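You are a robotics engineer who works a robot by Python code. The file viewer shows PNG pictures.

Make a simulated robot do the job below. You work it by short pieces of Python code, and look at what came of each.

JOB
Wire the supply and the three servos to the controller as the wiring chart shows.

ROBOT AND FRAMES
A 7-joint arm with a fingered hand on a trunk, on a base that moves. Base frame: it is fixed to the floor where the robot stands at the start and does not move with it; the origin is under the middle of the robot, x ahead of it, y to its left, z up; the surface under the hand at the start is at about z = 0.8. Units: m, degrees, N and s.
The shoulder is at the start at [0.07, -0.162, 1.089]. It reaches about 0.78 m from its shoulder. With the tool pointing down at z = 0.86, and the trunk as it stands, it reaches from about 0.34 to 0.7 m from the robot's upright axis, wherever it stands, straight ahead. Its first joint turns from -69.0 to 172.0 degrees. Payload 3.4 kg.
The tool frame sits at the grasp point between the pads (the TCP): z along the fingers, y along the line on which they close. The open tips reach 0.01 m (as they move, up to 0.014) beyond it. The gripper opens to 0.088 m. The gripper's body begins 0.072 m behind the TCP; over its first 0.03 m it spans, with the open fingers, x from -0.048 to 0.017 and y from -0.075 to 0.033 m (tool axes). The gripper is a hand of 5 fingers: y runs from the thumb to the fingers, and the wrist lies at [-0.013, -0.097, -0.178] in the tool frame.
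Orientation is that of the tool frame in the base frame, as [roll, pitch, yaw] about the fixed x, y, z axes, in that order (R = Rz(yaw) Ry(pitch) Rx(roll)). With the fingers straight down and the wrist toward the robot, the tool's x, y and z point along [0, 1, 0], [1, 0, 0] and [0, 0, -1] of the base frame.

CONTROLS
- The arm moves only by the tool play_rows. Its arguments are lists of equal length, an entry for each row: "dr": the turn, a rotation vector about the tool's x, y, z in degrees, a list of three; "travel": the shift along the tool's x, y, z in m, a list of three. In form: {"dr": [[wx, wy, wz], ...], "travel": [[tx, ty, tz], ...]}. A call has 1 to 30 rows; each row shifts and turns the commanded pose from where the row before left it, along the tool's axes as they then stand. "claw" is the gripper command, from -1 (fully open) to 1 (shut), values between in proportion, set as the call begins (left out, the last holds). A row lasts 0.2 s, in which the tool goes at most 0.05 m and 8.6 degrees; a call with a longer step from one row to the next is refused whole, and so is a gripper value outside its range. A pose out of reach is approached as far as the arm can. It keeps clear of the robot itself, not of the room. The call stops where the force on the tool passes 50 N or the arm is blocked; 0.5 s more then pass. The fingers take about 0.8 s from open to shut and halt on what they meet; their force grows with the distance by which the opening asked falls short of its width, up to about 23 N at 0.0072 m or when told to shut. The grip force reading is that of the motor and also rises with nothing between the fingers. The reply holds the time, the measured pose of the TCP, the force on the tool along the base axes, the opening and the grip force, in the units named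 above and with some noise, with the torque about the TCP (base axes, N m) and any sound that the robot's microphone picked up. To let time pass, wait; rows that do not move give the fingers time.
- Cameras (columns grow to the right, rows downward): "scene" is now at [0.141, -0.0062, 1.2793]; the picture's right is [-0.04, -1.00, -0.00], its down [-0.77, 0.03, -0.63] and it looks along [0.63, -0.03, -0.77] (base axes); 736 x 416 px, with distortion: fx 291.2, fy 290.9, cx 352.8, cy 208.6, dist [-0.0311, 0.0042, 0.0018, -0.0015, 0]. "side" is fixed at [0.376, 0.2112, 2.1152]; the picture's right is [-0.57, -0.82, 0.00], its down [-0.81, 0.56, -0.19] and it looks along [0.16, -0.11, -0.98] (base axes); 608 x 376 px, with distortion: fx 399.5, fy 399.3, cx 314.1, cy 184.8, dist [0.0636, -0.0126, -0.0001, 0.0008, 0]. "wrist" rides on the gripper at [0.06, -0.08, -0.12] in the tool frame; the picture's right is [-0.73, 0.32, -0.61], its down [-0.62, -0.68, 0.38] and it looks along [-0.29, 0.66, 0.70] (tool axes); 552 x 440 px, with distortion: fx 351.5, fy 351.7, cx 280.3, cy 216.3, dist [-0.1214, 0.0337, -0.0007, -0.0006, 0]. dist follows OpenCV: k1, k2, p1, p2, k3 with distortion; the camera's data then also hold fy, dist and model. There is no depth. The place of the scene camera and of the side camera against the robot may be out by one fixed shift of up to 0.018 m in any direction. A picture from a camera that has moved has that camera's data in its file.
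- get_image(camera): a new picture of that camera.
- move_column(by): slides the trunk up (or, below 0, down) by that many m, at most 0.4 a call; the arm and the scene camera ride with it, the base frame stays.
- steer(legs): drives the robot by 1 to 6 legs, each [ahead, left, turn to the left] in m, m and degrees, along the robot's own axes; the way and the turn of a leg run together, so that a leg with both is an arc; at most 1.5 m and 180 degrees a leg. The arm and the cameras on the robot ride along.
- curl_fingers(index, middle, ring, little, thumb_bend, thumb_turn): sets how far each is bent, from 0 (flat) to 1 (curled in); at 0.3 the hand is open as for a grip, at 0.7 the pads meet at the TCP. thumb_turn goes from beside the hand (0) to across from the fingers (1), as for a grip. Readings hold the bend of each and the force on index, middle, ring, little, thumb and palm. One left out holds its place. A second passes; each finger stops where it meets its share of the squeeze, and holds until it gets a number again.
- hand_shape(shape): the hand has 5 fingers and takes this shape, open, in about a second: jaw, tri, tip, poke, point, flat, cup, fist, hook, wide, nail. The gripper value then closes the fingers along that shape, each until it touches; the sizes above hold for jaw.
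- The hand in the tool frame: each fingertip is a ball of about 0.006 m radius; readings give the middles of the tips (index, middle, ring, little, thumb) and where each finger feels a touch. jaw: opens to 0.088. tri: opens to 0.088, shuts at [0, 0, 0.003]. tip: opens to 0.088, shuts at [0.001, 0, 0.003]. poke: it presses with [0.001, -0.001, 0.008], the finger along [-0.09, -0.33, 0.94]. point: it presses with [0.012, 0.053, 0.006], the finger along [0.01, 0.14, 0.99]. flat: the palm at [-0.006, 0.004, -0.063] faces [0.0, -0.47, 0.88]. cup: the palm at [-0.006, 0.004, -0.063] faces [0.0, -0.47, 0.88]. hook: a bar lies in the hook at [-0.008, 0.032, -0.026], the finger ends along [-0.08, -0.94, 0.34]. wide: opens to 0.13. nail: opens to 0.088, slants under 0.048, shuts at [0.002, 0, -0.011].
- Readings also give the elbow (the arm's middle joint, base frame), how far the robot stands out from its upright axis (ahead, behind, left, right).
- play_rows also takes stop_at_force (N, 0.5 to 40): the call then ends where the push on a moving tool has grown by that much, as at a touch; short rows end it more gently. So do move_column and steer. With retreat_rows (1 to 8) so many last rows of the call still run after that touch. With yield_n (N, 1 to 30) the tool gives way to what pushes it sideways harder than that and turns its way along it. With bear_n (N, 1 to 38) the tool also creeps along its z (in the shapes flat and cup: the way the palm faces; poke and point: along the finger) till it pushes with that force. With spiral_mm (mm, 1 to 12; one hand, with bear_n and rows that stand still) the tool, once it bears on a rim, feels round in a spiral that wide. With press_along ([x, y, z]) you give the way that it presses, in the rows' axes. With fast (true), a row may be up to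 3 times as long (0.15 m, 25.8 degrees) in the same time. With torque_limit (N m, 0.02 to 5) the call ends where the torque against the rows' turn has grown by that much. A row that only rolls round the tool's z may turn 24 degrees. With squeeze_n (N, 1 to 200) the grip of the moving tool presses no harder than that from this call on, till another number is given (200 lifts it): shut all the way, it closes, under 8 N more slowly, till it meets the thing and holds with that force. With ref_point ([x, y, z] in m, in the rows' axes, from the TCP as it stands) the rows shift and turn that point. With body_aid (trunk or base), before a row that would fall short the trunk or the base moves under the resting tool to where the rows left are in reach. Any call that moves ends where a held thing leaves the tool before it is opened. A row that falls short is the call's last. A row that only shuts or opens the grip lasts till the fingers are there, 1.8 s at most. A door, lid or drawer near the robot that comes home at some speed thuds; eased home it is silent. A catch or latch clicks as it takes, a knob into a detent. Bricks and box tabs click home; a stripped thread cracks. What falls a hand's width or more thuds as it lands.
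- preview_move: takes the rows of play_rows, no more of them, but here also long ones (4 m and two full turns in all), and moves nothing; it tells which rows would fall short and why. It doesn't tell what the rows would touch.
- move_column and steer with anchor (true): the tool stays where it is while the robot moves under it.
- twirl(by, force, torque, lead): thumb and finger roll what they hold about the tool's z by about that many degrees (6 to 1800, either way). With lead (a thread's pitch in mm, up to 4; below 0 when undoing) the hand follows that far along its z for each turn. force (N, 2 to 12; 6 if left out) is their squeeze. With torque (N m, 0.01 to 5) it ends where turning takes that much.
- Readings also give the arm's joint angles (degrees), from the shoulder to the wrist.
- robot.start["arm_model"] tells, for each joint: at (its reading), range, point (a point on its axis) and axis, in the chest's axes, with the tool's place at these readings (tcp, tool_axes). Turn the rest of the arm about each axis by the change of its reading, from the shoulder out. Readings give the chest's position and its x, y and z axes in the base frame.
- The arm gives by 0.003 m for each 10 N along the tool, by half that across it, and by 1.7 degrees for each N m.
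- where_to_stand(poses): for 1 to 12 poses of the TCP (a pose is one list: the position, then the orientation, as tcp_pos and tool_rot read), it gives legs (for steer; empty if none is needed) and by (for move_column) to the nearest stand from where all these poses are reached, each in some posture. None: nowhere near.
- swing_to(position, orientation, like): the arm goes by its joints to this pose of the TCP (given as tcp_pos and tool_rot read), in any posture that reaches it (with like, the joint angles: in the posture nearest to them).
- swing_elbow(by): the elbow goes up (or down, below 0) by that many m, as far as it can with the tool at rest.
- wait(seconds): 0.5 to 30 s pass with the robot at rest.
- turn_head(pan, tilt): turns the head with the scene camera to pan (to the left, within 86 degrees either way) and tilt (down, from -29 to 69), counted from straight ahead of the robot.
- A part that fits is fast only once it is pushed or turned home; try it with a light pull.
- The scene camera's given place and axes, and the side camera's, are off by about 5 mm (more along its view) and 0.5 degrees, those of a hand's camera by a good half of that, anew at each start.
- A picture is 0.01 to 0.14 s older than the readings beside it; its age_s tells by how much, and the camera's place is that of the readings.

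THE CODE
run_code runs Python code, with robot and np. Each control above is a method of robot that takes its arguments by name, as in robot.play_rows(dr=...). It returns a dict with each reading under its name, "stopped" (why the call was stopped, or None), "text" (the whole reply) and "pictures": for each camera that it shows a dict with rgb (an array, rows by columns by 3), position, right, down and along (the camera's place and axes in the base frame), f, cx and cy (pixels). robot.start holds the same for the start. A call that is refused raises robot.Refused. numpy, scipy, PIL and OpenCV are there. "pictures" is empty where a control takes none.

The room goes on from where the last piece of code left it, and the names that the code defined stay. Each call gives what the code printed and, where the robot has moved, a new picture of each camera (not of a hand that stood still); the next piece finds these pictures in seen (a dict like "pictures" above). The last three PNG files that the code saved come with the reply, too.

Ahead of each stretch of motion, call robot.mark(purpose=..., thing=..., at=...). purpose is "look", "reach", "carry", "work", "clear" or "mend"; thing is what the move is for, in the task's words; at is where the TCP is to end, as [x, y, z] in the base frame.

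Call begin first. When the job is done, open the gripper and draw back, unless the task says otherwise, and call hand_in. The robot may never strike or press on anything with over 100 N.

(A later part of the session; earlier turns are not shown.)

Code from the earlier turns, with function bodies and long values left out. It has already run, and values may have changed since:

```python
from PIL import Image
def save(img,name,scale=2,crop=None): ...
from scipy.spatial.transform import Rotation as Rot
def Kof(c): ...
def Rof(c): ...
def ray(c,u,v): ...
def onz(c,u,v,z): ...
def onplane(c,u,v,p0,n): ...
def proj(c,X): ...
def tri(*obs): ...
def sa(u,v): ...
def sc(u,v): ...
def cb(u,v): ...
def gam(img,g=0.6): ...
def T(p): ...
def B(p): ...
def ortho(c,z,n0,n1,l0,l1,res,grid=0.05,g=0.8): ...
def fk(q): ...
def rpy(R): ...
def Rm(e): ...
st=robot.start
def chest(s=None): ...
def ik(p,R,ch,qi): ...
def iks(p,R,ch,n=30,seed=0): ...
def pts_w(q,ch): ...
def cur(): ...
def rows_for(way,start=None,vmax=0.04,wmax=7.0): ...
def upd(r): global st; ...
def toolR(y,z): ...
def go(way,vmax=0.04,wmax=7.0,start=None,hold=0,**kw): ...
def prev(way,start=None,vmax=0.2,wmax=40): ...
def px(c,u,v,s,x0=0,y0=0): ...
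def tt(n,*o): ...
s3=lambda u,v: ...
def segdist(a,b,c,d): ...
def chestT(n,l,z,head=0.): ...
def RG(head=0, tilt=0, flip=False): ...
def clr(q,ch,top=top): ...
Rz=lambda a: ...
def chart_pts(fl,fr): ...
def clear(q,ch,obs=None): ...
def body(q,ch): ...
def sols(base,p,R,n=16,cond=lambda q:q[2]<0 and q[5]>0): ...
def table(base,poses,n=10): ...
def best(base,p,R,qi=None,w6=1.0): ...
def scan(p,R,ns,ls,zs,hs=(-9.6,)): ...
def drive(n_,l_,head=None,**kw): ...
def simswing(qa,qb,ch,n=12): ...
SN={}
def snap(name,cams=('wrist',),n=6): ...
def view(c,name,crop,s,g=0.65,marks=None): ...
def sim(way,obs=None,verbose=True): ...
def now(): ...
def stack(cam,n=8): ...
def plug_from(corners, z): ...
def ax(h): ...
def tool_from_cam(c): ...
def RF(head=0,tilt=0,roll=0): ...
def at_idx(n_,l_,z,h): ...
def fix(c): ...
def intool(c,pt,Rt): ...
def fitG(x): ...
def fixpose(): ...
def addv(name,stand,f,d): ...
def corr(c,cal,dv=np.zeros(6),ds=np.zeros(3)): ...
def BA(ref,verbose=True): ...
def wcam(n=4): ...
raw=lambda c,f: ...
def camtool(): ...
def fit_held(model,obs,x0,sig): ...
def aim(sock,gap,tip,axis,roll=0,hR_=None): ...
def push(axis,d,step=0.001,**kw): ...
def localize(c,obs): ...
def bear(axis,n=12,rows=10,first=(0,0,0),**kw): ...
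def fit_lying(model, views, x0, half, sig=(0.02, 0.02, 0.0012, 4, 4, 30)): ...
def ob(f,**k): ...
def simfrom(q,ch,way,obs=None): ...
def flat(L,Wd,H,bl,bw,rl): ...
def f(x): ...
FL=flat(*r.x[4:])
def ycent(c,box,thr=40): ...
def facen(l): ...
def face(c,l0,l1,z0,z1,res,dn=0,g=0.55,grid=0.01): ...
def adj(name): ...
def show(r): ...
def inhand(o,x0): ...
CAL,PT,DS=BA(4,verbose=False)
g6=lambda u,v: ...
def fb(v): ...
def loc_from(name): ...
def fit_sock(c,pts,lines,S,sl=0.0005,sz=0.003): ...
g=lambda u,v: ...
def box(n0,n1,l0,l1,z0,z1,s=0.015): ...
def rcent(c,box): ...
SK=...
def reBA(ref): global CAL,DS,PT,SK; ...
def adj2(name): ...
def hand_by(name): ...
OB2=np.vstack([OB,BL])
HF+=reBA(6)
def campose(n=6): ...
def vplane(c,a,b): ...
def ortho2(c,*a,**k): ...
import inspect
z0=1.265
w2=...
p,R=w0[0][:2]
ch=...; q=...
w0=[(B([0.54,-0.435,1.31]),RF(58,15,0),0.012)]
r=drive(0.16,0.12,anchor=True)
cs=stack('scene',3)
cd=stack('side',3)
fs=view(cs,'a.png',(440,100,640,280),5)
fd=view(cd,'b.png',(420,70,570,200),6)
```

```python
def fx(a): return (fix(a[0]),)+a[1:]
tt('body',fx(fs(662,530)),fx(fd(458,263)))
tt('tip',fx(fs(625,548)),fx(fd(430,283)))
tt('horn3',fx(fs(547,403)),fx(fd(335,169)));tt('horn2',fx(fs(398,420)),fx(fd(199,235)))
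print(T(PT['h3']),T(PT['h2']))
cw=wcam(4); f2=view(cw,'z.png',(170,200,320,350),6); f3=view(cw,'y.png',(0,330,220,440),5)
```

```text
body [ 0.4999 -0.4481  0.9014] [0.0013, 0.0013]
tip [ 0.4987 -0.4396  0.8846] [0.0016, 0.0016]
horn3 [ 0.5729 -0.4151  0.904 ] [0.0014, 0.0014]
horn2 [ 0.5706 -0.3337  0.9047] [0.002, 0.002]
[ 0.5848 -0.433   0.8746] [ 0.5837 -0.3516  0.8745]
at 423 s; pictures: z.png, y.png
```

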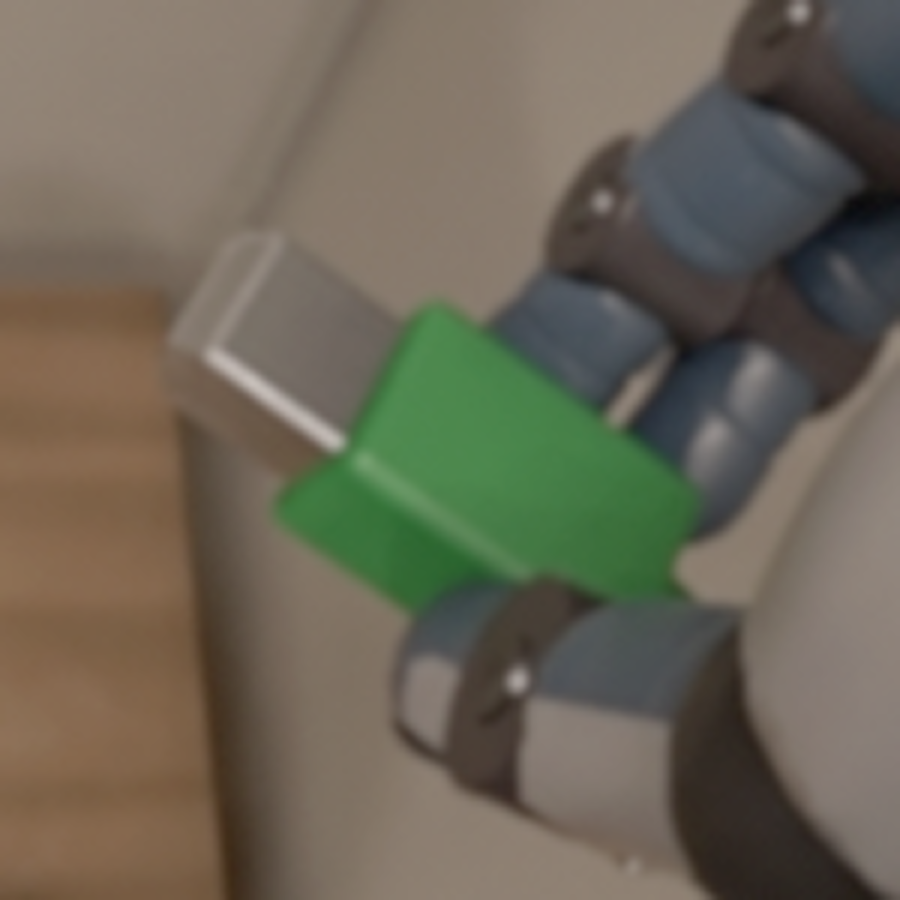

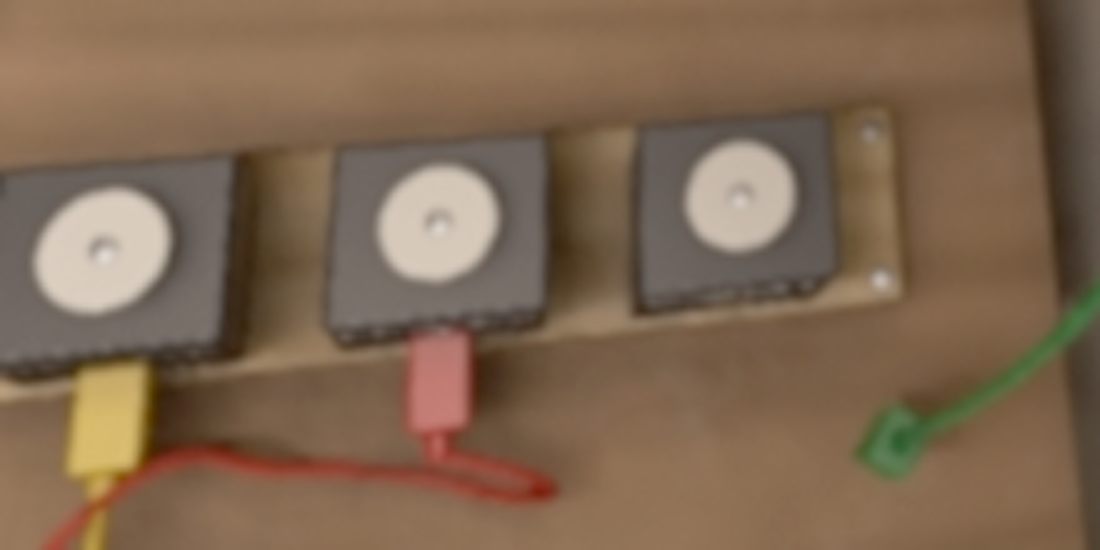

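```python
o=ob(f2,FRT=(438,298),RRT=(702,492),FLT=(348,455),FLB=(272,508),bTL=(205,350),bTR=(282,235))[1]
hp,hR=fit_held(FL,o,[0.004,-0.001,0.004,0,-5,0],np.array([.003,.002,.003,8,8,8]))
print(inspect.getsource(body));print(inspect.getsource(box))
print(OB2.shape, T(OB2).min(0) if False else '')
qh=np.array([62,32,-135,94,-132,77,12.])
for bl in (0.12,0.06,0.0):
  ch=chestT(0.16,bl,1.389,-0.9)
  for hd,ro in ((-70,0),(-90,0),(-90,10),(-110,10)):
    print('base',bl,'head',hd,ro)
    simfrom(qh,ch,[(B([0.52,-0.15,0.92]),RF(0,6,0)),(B([0.51,-0.3,0.93]),RF(hd/2,6,ro)),(B([0.495,-0.43,0.88]),RF(hd,5,ro)),(B([0.495,-0.43,0.811]),RF(hd,5,ro)),(B([0.50,-0.43,0.87]),RF(hd/2,5,ro)),(B([0.52,-0.433,0.84]),RF(1,6,0))][1:],OB2)
```

```text
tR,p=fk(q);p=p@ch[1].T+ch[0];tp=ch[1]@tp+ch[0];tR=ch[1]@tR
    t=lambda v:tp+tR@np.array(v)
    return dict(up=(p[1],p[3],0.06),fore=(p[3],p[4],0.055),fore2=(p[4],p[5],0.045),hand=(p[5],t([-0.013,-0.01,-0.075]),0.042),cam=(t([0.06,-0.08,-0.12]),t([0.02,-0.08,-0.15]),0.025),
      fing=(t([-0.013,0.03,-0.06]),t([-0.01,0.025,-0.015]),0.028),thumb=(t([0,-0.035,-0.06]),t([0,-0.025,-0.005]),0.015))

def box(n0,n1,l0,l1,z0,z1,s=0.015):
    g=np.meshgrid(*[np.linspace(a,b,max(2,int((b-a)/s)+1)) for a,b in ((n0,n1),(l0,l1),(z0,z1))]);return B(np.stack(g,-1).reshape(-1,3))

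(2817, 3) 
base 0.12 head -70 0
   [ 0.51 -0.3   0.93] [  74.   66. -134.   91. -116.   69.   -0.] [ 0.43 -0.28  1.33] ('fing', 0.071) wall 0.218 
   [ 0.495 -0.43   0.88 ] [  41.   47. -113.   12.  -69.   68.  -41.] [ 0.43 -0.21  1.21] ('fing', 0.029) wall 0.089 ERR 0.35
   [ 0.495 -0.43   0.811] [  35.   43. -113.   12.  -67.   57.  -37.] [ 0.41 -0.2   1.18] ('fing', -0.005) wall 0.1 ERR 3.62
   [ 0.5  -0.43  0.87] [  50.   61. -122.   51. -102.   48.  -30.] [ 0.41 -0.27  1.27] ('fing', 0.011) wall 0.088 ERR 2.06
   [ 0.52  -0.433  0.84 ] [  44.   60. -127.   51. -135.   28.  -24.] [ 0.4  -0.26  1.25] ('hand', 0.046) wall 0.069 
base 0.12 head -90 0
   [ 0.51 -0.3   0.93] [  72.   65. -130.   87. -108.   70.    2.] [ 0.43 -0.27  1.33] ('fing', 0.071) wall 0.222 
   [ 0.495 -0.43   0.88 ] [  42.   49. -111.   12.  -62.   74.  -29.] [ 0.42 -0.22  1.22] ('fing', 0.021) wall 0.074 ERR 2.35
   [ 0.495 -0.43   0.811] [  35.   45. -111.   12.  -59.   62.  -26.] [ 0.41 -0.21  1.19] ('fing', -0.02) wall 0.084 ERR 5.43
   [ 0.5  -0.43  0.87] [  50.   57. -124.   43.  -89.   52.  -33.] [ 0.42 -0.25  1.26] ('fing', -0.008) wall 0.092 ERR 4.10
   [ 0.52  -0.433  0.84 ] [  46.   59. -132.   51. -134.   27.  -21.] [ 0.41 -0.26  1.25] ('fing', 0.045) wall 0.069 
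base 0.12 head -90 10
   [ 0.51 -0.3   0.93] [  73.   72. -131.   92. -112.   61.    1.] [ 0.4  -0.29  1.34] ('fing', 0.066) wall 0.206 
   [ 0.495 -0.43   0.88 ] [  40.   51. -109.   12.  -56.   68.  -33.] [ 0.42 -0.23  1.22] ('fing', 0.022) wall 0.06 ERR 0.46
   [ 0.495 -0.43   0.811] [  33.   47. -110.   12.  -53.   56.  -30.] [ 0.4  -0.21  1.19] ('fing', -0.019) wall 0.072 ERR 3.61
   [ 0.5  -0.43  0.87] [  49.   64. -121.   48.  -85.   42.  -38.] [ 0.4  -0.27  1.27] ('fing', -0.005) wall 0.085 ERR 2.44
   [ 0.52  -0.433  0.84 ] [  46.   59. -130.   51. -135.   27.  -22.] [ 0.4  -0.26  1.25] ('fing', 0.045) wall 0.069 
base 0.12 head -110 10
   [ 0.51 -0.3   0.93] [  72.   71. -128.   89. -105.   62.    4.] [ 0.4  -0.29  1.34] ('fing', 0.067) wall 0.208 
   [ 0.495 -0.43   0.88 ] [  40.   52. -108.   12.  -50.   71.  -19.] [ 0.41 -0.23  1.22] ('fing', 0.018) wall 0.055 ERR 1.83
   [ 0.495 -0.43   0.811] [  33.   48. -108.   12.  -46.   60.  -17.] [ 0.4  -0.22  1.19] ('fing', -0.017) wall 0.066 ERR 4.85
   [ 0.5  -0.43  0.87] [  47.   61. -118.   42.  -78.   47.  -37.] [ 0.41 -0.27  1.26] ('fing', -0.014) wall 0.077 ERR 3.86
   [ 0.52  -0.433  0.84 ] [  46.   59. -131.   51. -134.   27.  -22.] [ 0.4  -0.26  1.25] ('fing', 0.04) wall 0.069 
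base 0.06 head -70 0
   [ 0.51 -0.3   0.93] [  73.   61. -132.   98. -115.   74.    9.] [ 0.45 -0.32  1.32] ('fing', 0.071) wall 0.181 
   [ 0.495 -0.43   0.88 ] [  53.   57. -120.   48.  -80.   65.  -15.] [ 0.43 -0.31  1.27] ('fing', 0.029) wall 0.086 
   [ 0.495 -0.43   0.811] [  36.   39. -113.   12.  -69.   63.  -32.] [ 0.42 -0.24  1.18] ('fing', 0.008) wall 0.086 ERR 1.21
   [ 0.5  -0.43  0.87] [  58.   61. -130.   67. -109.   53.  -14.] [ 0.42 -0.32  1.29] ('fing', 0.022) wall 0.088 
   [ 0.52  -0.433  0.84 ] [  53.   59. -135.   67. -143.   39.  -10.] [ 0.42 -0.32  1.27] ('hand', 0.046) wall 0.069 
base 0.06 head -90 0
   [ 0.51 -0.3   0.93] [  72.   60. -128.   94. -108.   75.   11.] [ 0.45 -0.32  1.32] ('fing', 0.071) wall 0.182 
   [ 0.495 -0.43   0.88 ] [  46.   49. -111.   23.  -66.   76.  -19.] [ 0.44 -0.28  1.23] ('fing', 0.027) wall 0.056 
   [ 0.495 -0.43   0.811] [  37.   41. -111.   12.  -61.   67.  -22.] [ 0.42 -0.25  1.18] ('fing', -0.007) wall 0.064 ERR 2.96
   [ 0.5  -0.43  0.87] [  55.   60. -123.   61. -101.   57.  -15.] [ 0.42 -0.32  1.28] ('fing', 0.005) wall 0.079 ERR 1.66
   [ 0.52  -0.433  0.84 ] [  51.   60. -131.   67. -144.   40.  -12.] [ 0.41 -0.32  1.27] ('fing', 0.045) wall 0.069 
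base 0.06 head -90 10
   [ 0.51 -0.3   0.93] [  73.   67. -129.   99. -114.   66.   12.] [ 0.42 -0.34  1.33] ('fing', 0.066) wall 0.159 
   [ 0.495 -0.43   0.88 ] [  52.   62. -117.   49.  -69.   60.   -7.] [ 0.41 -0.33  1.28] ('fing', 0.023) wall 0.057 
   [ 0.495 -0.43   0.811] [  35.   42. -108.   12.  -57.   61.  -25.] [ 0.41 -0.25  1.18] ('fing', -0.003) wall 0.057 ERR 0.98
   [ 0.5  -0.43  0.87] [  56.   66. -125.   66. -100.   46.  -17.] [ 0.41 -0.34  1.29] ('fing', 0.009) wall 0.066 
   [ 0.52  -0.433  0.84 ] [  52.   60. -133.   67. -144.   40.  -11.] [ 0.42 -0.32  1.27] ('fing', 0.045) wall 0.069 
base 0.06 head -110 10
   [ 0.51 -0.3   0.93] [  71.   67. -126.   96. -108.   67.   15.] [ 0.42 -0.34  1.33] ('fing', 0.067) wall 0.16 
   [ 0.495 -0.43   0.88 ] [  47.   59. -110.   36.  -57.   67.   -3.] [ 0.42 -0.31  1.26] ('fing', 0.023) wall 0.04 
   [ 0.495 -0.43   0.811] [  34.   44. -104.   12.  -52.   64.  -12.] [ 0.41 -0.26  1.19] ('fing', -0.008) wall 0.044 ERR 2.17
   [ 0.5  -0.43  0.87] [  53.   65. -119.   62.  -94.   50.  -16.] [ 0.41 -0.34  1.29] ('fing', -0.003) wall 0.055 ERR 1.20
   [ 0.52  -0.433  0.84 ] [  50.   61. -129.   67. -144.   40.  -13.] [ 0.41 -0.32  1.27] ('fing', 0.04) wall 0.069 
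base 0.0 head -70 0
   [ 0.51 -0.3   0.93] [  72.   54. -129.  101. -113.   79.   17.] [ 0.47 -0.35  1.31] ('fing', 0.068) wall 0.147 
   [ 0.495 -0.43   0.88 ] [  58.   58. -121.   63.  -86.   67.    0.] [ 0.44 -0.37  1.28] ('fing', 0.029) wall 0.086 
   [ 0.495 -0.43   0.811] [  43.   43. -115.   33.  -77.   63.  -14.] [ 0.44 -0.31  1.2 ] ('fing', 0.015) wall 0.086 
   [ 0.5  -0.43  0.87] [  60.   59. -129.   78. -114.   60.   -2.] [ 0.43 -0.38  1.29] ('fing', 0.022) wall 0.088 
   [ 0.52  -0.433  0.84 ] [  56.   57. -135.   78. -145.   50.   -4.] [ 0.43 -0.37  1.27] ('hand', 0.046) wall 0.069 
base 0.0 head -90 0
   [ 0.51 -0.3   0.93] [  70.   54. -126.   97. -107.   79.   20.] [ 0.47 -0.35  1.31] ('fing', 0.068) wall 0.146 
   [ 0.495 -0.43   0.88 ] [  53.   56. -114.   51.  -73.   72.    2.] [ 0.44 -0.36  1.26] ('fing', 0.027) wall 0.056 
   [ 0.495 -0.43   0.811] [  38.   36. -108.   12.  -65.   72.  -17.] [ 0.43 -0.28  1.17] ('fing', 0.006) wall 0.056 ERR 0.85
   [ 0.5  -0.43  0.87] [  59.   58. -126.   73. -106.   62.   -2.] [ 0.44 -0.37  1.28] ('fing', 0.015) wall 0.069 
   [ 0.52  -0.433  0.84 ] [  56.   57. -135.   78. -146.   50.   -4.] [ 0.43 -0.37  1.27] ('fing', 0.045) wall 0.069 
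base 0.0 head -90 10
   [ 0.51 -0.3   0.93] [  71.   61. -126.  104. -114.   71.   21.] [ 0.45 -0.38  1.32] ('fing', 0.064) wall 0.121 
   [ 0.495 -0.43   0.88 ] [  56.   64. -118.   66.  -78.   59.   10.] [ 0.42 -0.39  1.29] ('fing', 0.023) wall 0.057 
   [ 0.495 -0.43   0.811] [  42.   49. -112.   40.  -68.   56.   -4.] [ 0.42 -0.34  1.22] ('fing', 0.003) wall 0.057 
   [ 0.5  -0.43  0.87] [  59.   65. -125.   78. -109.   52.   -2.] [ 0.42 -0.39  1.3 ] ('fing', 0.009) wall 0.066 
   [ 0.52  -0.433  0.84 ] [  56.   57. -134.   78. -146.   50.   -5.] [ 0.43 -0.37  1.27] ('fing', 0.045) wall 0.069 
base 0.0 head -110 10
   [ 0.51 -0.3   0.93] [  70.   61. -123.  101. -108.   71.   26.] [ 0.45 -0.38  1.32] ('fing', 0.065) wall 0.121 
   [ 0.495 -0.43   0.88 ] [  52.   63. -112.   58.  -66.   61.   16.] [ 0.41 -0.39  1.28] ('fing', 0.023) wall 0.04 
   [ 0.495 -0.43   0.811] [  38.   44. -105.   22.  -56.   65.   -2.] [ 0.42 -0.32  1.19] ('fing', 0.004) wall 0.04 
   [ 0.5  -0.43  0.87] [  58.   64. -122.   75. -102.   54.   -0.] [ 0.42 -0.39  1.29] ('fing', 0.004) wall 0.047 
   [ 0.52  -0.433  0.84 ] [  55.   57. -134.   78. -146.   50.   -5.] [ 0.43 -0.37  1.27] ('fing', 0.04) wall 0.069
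at 423 s; pictures: none, as the robot has not moved
```

```python
z0=1.256;l0=-0.443
w2=[(B([0.534,l0,z0+0.01]),RF(60,15,-3),0.008),(B([0.534,l0+0.003,z0+0.002]),RF(60,15,-3),0.004),(B([0.532,l0+0.015,z0+0.001]),RF(62,14,-3),0.008),(B([0.522,l0+0.107,z0-0.012]),RF(64,10),0.012),(B([0.515,l0+0.177,z0-0.04]),RF(58,7,5),0.014),(B([0.515,l0+0.24,z0-0.105]),RF(48,8,15),0.015)]
sim(w2,OB2);pv=prev([w[:2] for w in w2])
if pv['text'].startswith('every row'):
    robot.mark(purpose='carry',thing='green lead',at=w2[-1][0].tolist())
    r=go(w2)
    cs=stack('scene',3);cd=stack('side',3)
    fs=view(cs,'a.png',(440,100,640,280),5);fd=view(cd,'b.png',(420,70,570,200),6)
```

```text
sim [ 0.534 -0.443  1.266] [ 111.  117.  -85.   92.  -96.   71. -163.] [ 0.19 -0.34  1.33] ('up', 0.245, 'wall', 0.051)
  sim [ 0.534 -0.44   1.258] [ 111.  118.  -87.   93.  -96.   70. -162.] [ 0.19 -0.34  1.33] ('up', 0.244, 'wall', 0.054)
  sim [ 0.532 -0.428  1.257] [ 111.  119.  -87.   96.  -96.   70. -162.] [ 0.19 -0.33  1.33] ('up', 0.245, 'wall', 0.067)
  sim [ 0.522 -0.336  1.244] [ 108.  122.  -88.  119. -102.   74. -145.] [ 0.17 -0.33  1.33] ('thumb', 0.231, 'wall', 0.155)
  sim [ 0.515 -0.266  1.216] [ 106.  118.  -92.  134. -110.   81. -122.] [ 0.19 -0.34  1.33] ('thumb', 0.204, 'wall', 0.165)
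  sim [ 0.515 -0.203  1.151] [ 102.  109. -105.  138. -116.   80.  -96.] [ 0.23 -0.34  1.35] ('thumb', 0.163, 'wall', 0.157)
  worst ('thumb', 0.163) wall 0.051
every row is in reach
fingertips at the last pose, as now bent (base frame): [[0.487, -0.29, 1.145], [0.476, -0.299, 1.145], [0.459, -0.313, 1.202], [0.452, -0.321, 1.204], [0.468, -0.277, 1.152]]
t 430.3 stop None | tcpT [ 0.5169 -0.2226  1.1699] rot [-167.8, -7.9, 41.3] F [0.5 0.1 0. ] w 0.0105 ff [7.1, 5.8, 0.0, 0.0, 12.9, 0.0] q [75.1, 112.2, -81.7, 137.6, -113.5, 69.3, -98.4] elbT [ 0.218 -0.341  1.399]
t 431.3 stop None | tcpT [ 0.5184 -0.2066  1.1513] rot [-164.9, -7.9, 38.6] F [ 0.7  0.  -0.2] w 0.0105 ff [7.1, 5.2, 0.1, 0.0, 12.4, 0.0] q [73.6, 108.3, -83.8, 137.9, -115.3, 70.1, -91.7] elbT [ 0.24  -0.339  1.39 ]
at 431 s; pictures: scene, wrist, side, a.png, b.png
```

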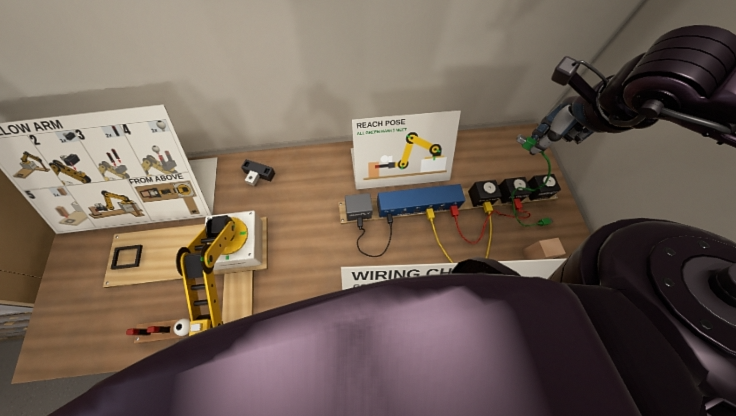

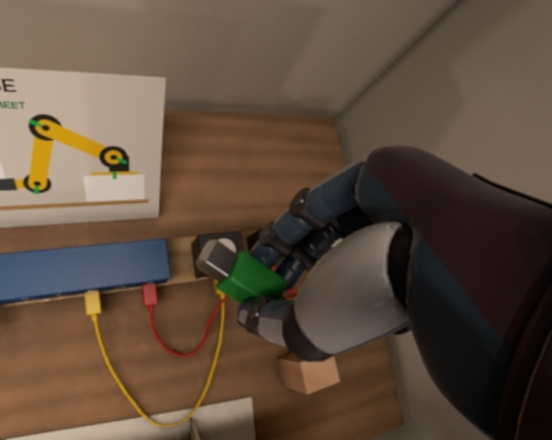

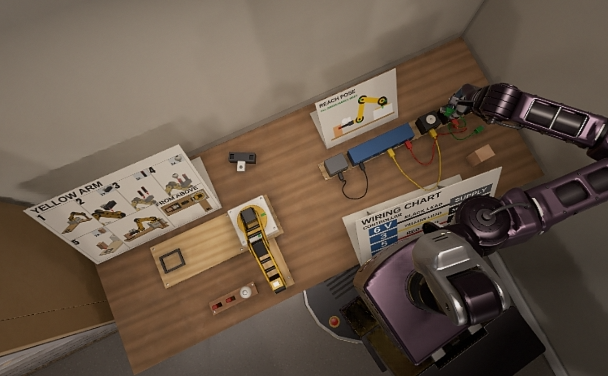

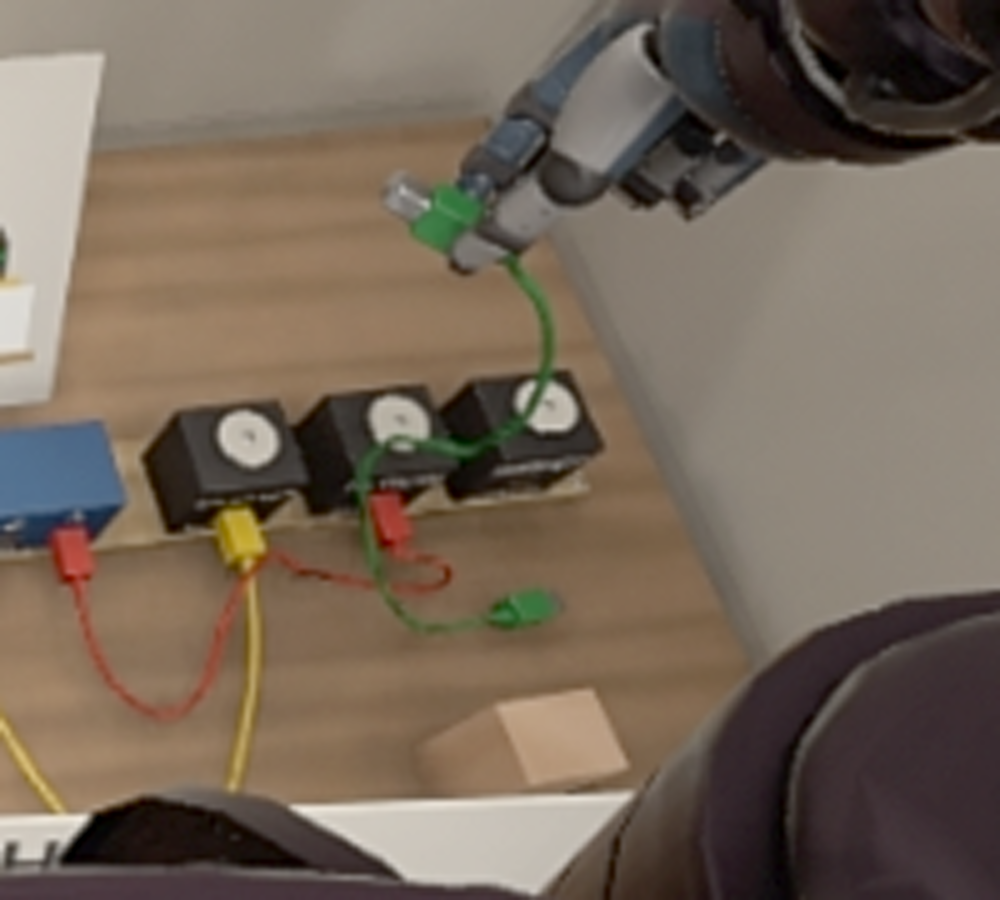

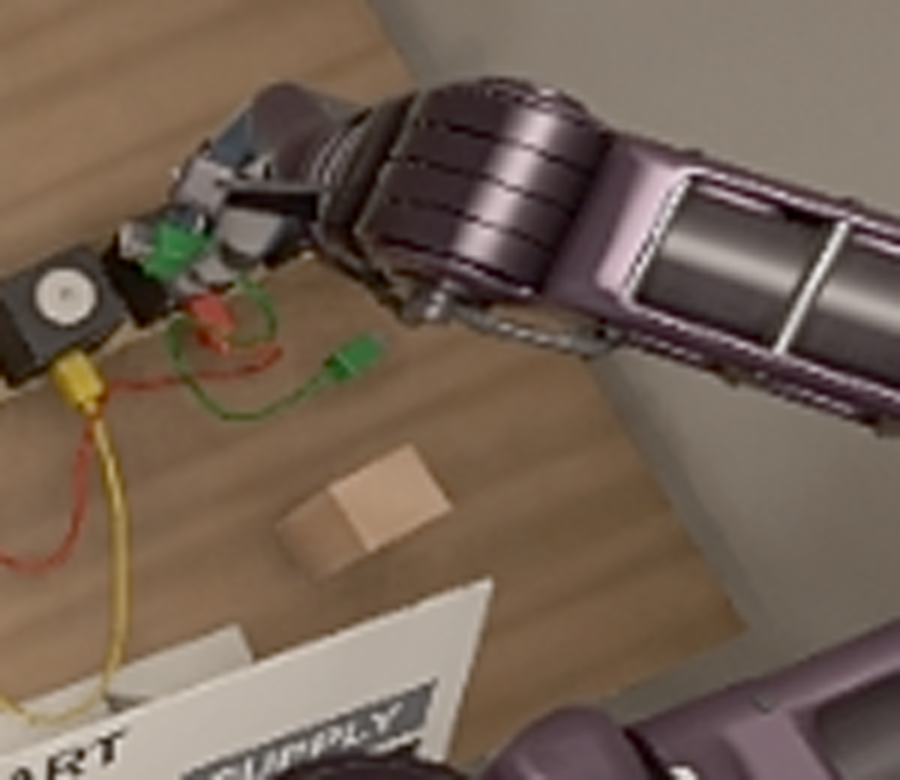

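```python
tip=hp+hR@FL['tip'];axis=hR[:,0];print(tip,axis,Rot.from_matrix(hR).as_euler('xyz',degrees=True))
pa,Ra=aim(SK['s2'],0.022,tip,axis,hR_=hR);print(T(pa),Rot.from_matrix(RF(HF).T@Ra).as_euler('xyz',degrees=True))
w3=[(B([0.515,-0.15,1.05]),RF(32,5,10),0.018),(B([0.51,-0.10,0.93]),RF(14,5,4),0.02),(pa+[0,0,0.04],Ra,0.015),(pa+[0,0,0.012],Ra,0.008)]
sim(w3,OB2);pv=prev([w[:2] for w in w3])
if pv['text'].startswith('every row'):
    robot.mark(purpose='carry',thing='green lead',at=w3[-1][0].tolist())
    r=go(w3,stop_at_force=None) if False else go(w3)
    now()
    snap('g1');c=SN['g1']['wrist'];cc=corr(c,CAL)
    print({k:proj(cc,v).round(0).tolist() for k,v in PT.items() if k[0] in 'cs'})
    Image.fromarray(gam(c['rgb'],0.65)).resize((1104,880),Image.BICUBIC).save('w.png')
    fd=view(stack('side',3),'b.png',(340,70,540,220),5)
```

```text
[0.0307 0.0006 0.0065] [0.9964 0.0263 0.0805] [ 3.4574 -4.6194  1.5141]
[ 0.5022 -0.0817  0.8395] [-3.5892  4.5177 -1.7952]
  sim [ 0.515 -0.15   1.05 ] [ 105.   82. -144.  141. -144.   81.  -40.] [ 0.37 -0.32  1.36] ('hand', 0.119, 'wall', 0.175)
  sim [ 0.51 -0.1   0.93] [  79.   44. -145.  122. -140.   81.   10.] [ 0.51 -0.2   1.3 ] ('fore2', 0.066, 'wall', 0.303)
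  sim [ 0.502 -0.082  0.88 ] [  71.   28. -144.  106. -126.   81.   21.] [ 0.53 -0.12  1.26] ('fore2', 0.06, 'wall', 0.377)
  sim [ 0.502 -0.082  0.852] [  67.   26. -144.   99. -126.   78.   20.] [ 0.53 -0.11  1.24] ('fore2', 0.068, 'wall', 0.386)
  worst ('fore2', 0.06) wall 0.156
would fall short: row 2, 3, 4 (row 2: joint 1, 2 at its end (1 is at the shoulder); short by 0.095 m and 14.0 degrees; another posture of the arm reaches the last pose; with body_aid the robot looks for a place from which the rows are in reach)
fingertips at the last pose, as now bent (base frame): [[0.488, -0.174, 0.85], [0.473, -0.173, 0.848], [0.457, -0.152, 0.904], [0.446, -0.15, 0.907], [0.484, -0.15, 0.849]]
at 431 s; pictures: scene, wrist, side
```

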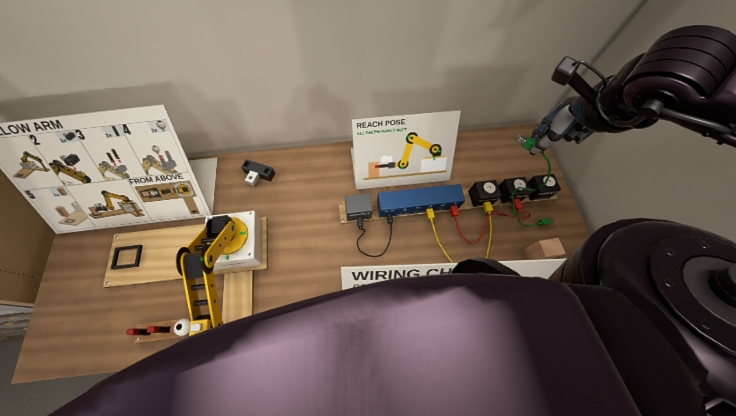

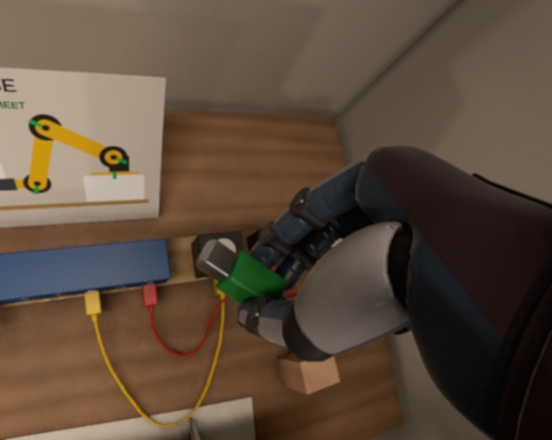

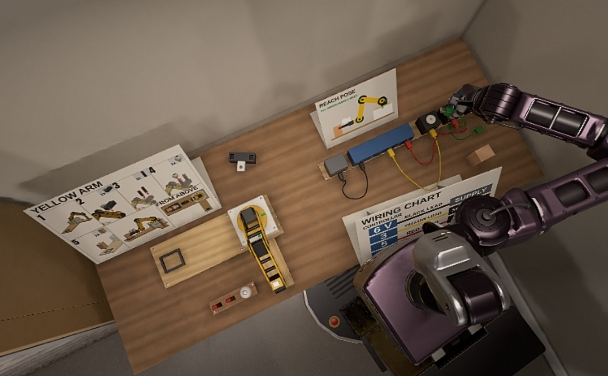

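```python
def pv_(w,v=0.03,wm=7): 
    dr,tr=rows_for([x[:2] for x in w],None,v,wm);print(len(dr),end=' ');r=robot.preview_move(dr=dr,travel=tr);print(r['text'].split('\n')[0]);return r
pv_(w3)
pv_(w3[:1]);pv_(w3[:2])
wa=[(B([0.53,-0.17,1.05]),RF(25,5,20)),(B([0.52,-0.12,0.93]),RF(10,5,10)),(pa+[0,0,0.04],Ra),(pa+[0,0,0.012],Ra)]
pv_(wa);sim(wa,OB2)
wb=[(B([0.53,-0.20,1.03]),RF(30,5,10)),(B([0.52,-0.16,0.93]),RF(14,5,4)),(pa+[0,0,0.04],Ra),(pa+[0,0,0.012],Ra)]
pv_(wb);sim(wb,OB2)
print(st['chest position'])
```

```text
13 would fall short: row 6, 7, 8, 9, 10, 11, 12, 13 (row 6: joint 1 at its end (1 is at the shoulder); short by 0.018 m and 3.0 degrees; another posture of the arm reaches the last pose; with body_aid the robot looks for a place from which the rows are in reach)
4 every row is in reach
9 would fall short: row 6, 7, 8, 9 (row 6: joint 1 at its end (1 is at the shoulder); short by 0.018 m and 3.0 degrees; another posture of the arm reaches the last pose; with body_aid the robot looks for a place from which the rows are in reach)
13 every row is in reach
  sim [ 0.53 -0.17  1.05] [  65.   90.  -95.  131. -129.   73.  -53.] [ 0.33 -0.34  1.36] ('hand', 0.138, 'wall', 0.165)
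  sim [ 0.52 -0.12  0.93] [  65.   60. -121.  120. -144.   81.   -8.] [ 0.45 -0.26  1.28] ('fore2', 0.088, 'wall', 0.236)
  sim [ 0.502 -0.082  0.88 ] [  71.   28. -144.  106. -126.   81.   21.] [ 0.53 -0.12  1.26] ('fore2', 0.06, 'wall', 0.377)
  sim [ 0.502 -0.082  0.852] [  67.   26. -144.   99. -126.   78.   20.] [ 0.53 -0.11  1.24] ('fore2', 0.068, 'wall', 0.386)
  worst ('fore2', 0.06) wall 0.155
14 every row is in reach
  sim [ 0.53 -0.2   1.03] [  63.   90. -101.  131. -144.   74.  -51.] [ 0.33 -0.34  1.35] ('hand', 0.128, 'wall', 0.164)
  sim [ 0.52 -0.16  0.93] [  70.   62. -129.  119. -149.   81.   -9.] [ 0.44 -0.27  1.3 ] ('fore2', 0.079, 'wall', 0.23)
  sim [ 0.502 -0.082  0.88 ] [  71.   28. -144.  106. -126.   81.   21.] [ 0.53 -0.12  1.26] ('fore2', 0.06, 'wall', 0.377)
  sim [ 0.502 -0.082  0.852] [  67.   26. -144.   99. -126.   78.   20.] [ 0.53 -0.11  1.24] ('fore2', 0.068, 'wall', 0.386)
  worst ('fore2', 0.06) wall 0.155
[0.179, 0.0831, 1.3706]
at 431 s; pictures: scene, wrist, side
```

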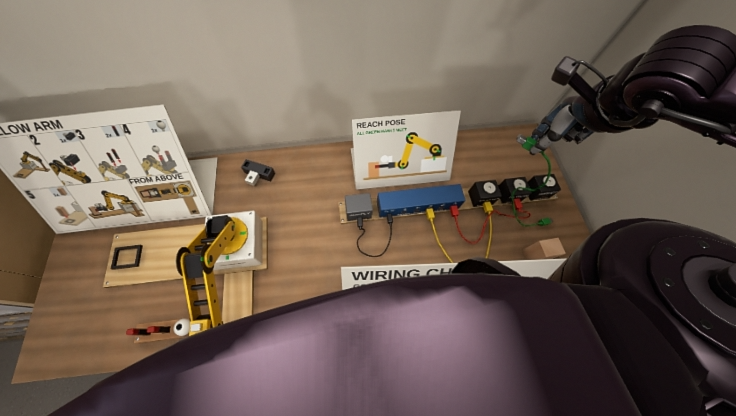

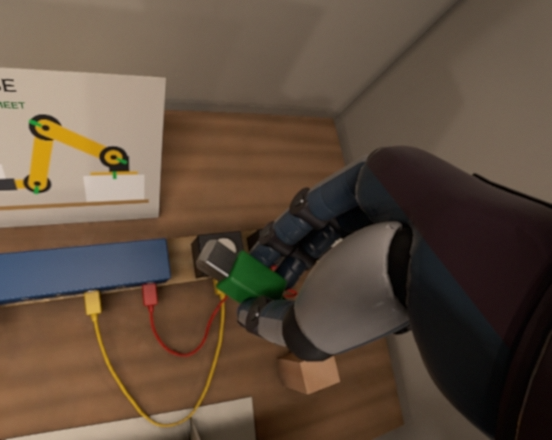

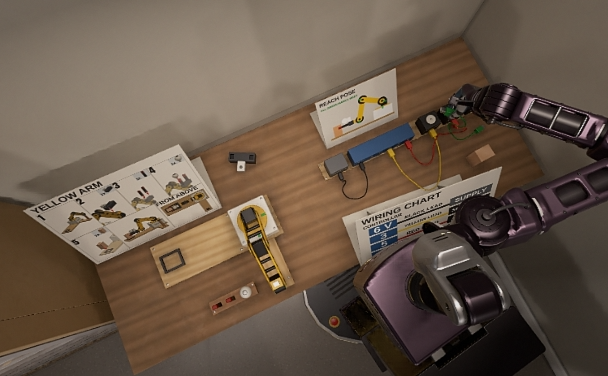

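```python
robot.mark(purpose='carry',thing='green lead',at=(pa+[0,0,0.012]).tolist())
r=go([(B([0.525,-0.205,1.03]),RF(28,5,12),0.02)]);now()
r=drive(0.158,0.20);now()
w3=[(B([0.515,-0.10,0.93]),RF(12,5,4),0.02),(pa+[0,0,0.04],Ra,0.015),(pa+[0,0,0.012],Ra,0.008)]
sim(w3,OB2);pv=pv_(w3,0.02)
```

```text
t 433.2 stop None | tcpT [ 0.5248 -0.2036  1.0306] rot [-168.1, -4.7, 18.4] F [0.3 0.4 0. ] w 0.0105 ff [6.8, 5.4, 0.1, 0.1, 12.4, 0.0] q [61.8, 91.1, -99.3, 131.3, -142.1, 72.4, -51.2] elbT [ 0.323 -0.335  1.355]
  now ('hand', 0.125, 'wall', 0.163)
t 434.9 stop None | tcpT [ 0.5231 -0.1262  1.0296] rot [-168.0, -5.1, 18.0] F [ 0.2  0.1 -0.5] w 0.0105 ff [6.7, 5.9, 0.0, 0.0, 12.7, 0.0] q [61.7, 91.3, -99.4, 131.3, -142.1, 72.2, -50.8] elbT [ 0.323 -0.259  1.354]
base [0.1621 0.1961 0.    ] -0.7
  now ('hand', 0.117, 'wall', 0.241)
  sim [ 0.515 -0.1    0.93 ] [  65.   67. -123.  119. -150.   81.  -12.] [ 0.42 -0.21  1.29] ('fore2', 0.073, 'wall', 0.293)
  sim [ 0.502 -0.082  0.88 ] [  68.   45. -140.  107. -138.   81.   11.] [ 0.49 -0.13  1.26] ('fore2', 0.06, 'wall', 0.373)
  sim [ 0.502 -0.082  0.852] [  64.   42. -139.  101. -138.   78.   12.] [ 0.49 -0.11  1.24] ('fore2', 0.067, 'wall', 0.386)
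  worst ('fore2', 0.06) wall 0.251
11 every row is in reach
at 435 s; pictures: scene, wrist, side
```

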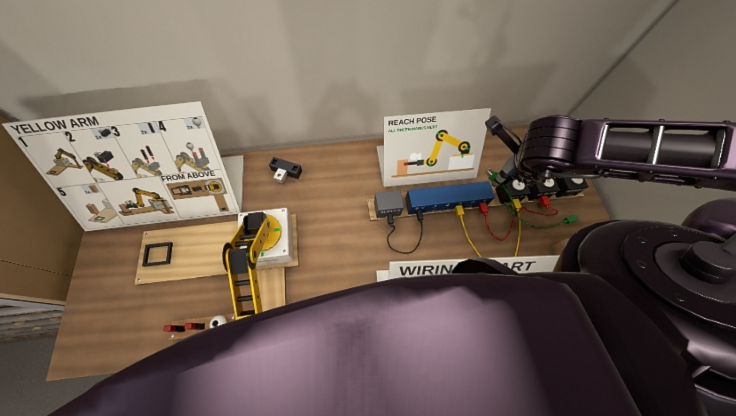

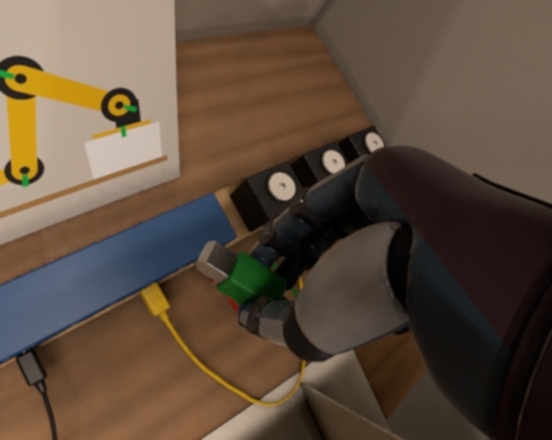

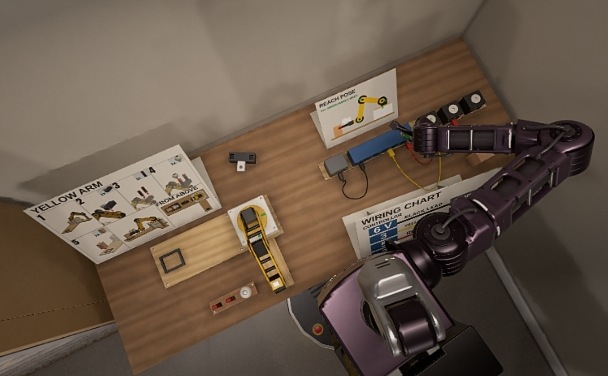

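```python
snap('g0')
r=go(w3);now()
snap('g1');c=SN['g1']['wrist'];cc=corr(c,CAL)
print({k:proj(cc,v).round(0).tolist() for k,v in PT.items()})
Image.fromarray(gam(c['rgb'],0.65)).resize((1104,880),Image.BICUBIC).save('w.png')
fd=view(stack('side',3),'b.png',(340,70,540,220),5)
```

```text
t 438.7 stop None | tcpT [ 0.5012 -0.0818  0.8525] rot [176.4, -4.5, -7.1] F [-0.2  0.4 -0.6] w 0.0105 ff [6.8, 5.6, 0.0, 0.0, 12.6, 0.0] q [63.2, 42.5, -138.6, 100.8, -138.7, 78.2, 11.5] elbT [ 0.494 -0.114  1.244]
  now ('fore2', 0.065, 'wall', 0.385)
{'aBL': [[244.0, 11.0]], 'aBR': [[270.0, -2.0]], 'aFL': [[296.0, 58.0]], 'aFLb': [[258.0, 105.0]], 'aFR': [[315.0, 38.0]], 'bBL': [[280.0, -7.0]], 'bBR': [[297.0, -16.0]], 'bFL': [[321.0, 31.0]], 'bFLb': [[287.0, 72.0]], 'bFR': [[333.0, 18.0]], 'cBL': [[-473.0, 383.0]], 'cBR': [[217.0, 26.0]], 'cFL': [[-61.0, 476.0]], 'cFLb': [[-34.0, 463.0]], 'cFR': [[278.0, 79.0]], 'dBL': [[304.0, -19.0]], 'dBR': [[316.0, -25.0]], 'dFL': [[337.0, 13.0]], 'dFLb': [[308.0, 49.0]], 'dFR': [[347.0, 4.0]], 'gFLT': [[725858.0, -670798.0]], 'gFRT': [[4466907.0, -3900126.0]], 'gRLT': [[1158234.0, -1263064.0]], 'gRRB': [[1697947907.0, -1791687973.0]], 'gRRT': [[7933414.0, -8178644.0]], 'gRel': [[18491334.0, -21383975.0]], 'gTip': [[5985880.0, -5118473.0]], 'h1': [[289.0, 16.0]], 'h2': [[314.0, -2.0]], 'h3': [[331.0, -14.0]], 'rBL': [[-14013.0, 4340.0]], 'rBR': [[132.0, 55.0]], 's1': [[107.0, 289.0]], 's2': [[154.0, 229.0]], 's3': [[191.0, 186.0]], 's4': [[218.0, 153.0]], 's5': [[241.0, 127.0]], 'sBL': [[7214594.0, -4267602.0]], 'sBR': [[-4000.0, 1600.0]], 'sFL': [[2.3201071927090528e+20, -2.6387453954774188e+20]], 'sFR': [[-386.0, 803.0]], 'sFRb': [[-141.0, 583.0]], 'scrB': [[-1831708.0, 1182783.0]], 'scrF': [[-137625.0, 144642.0]], 'v6': [[29.0, 386.0]], 'vs':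 [[-2571.0, 3097.0]]}
at 439 s; pictures: scene, wrist, side, w.png, b.png
```

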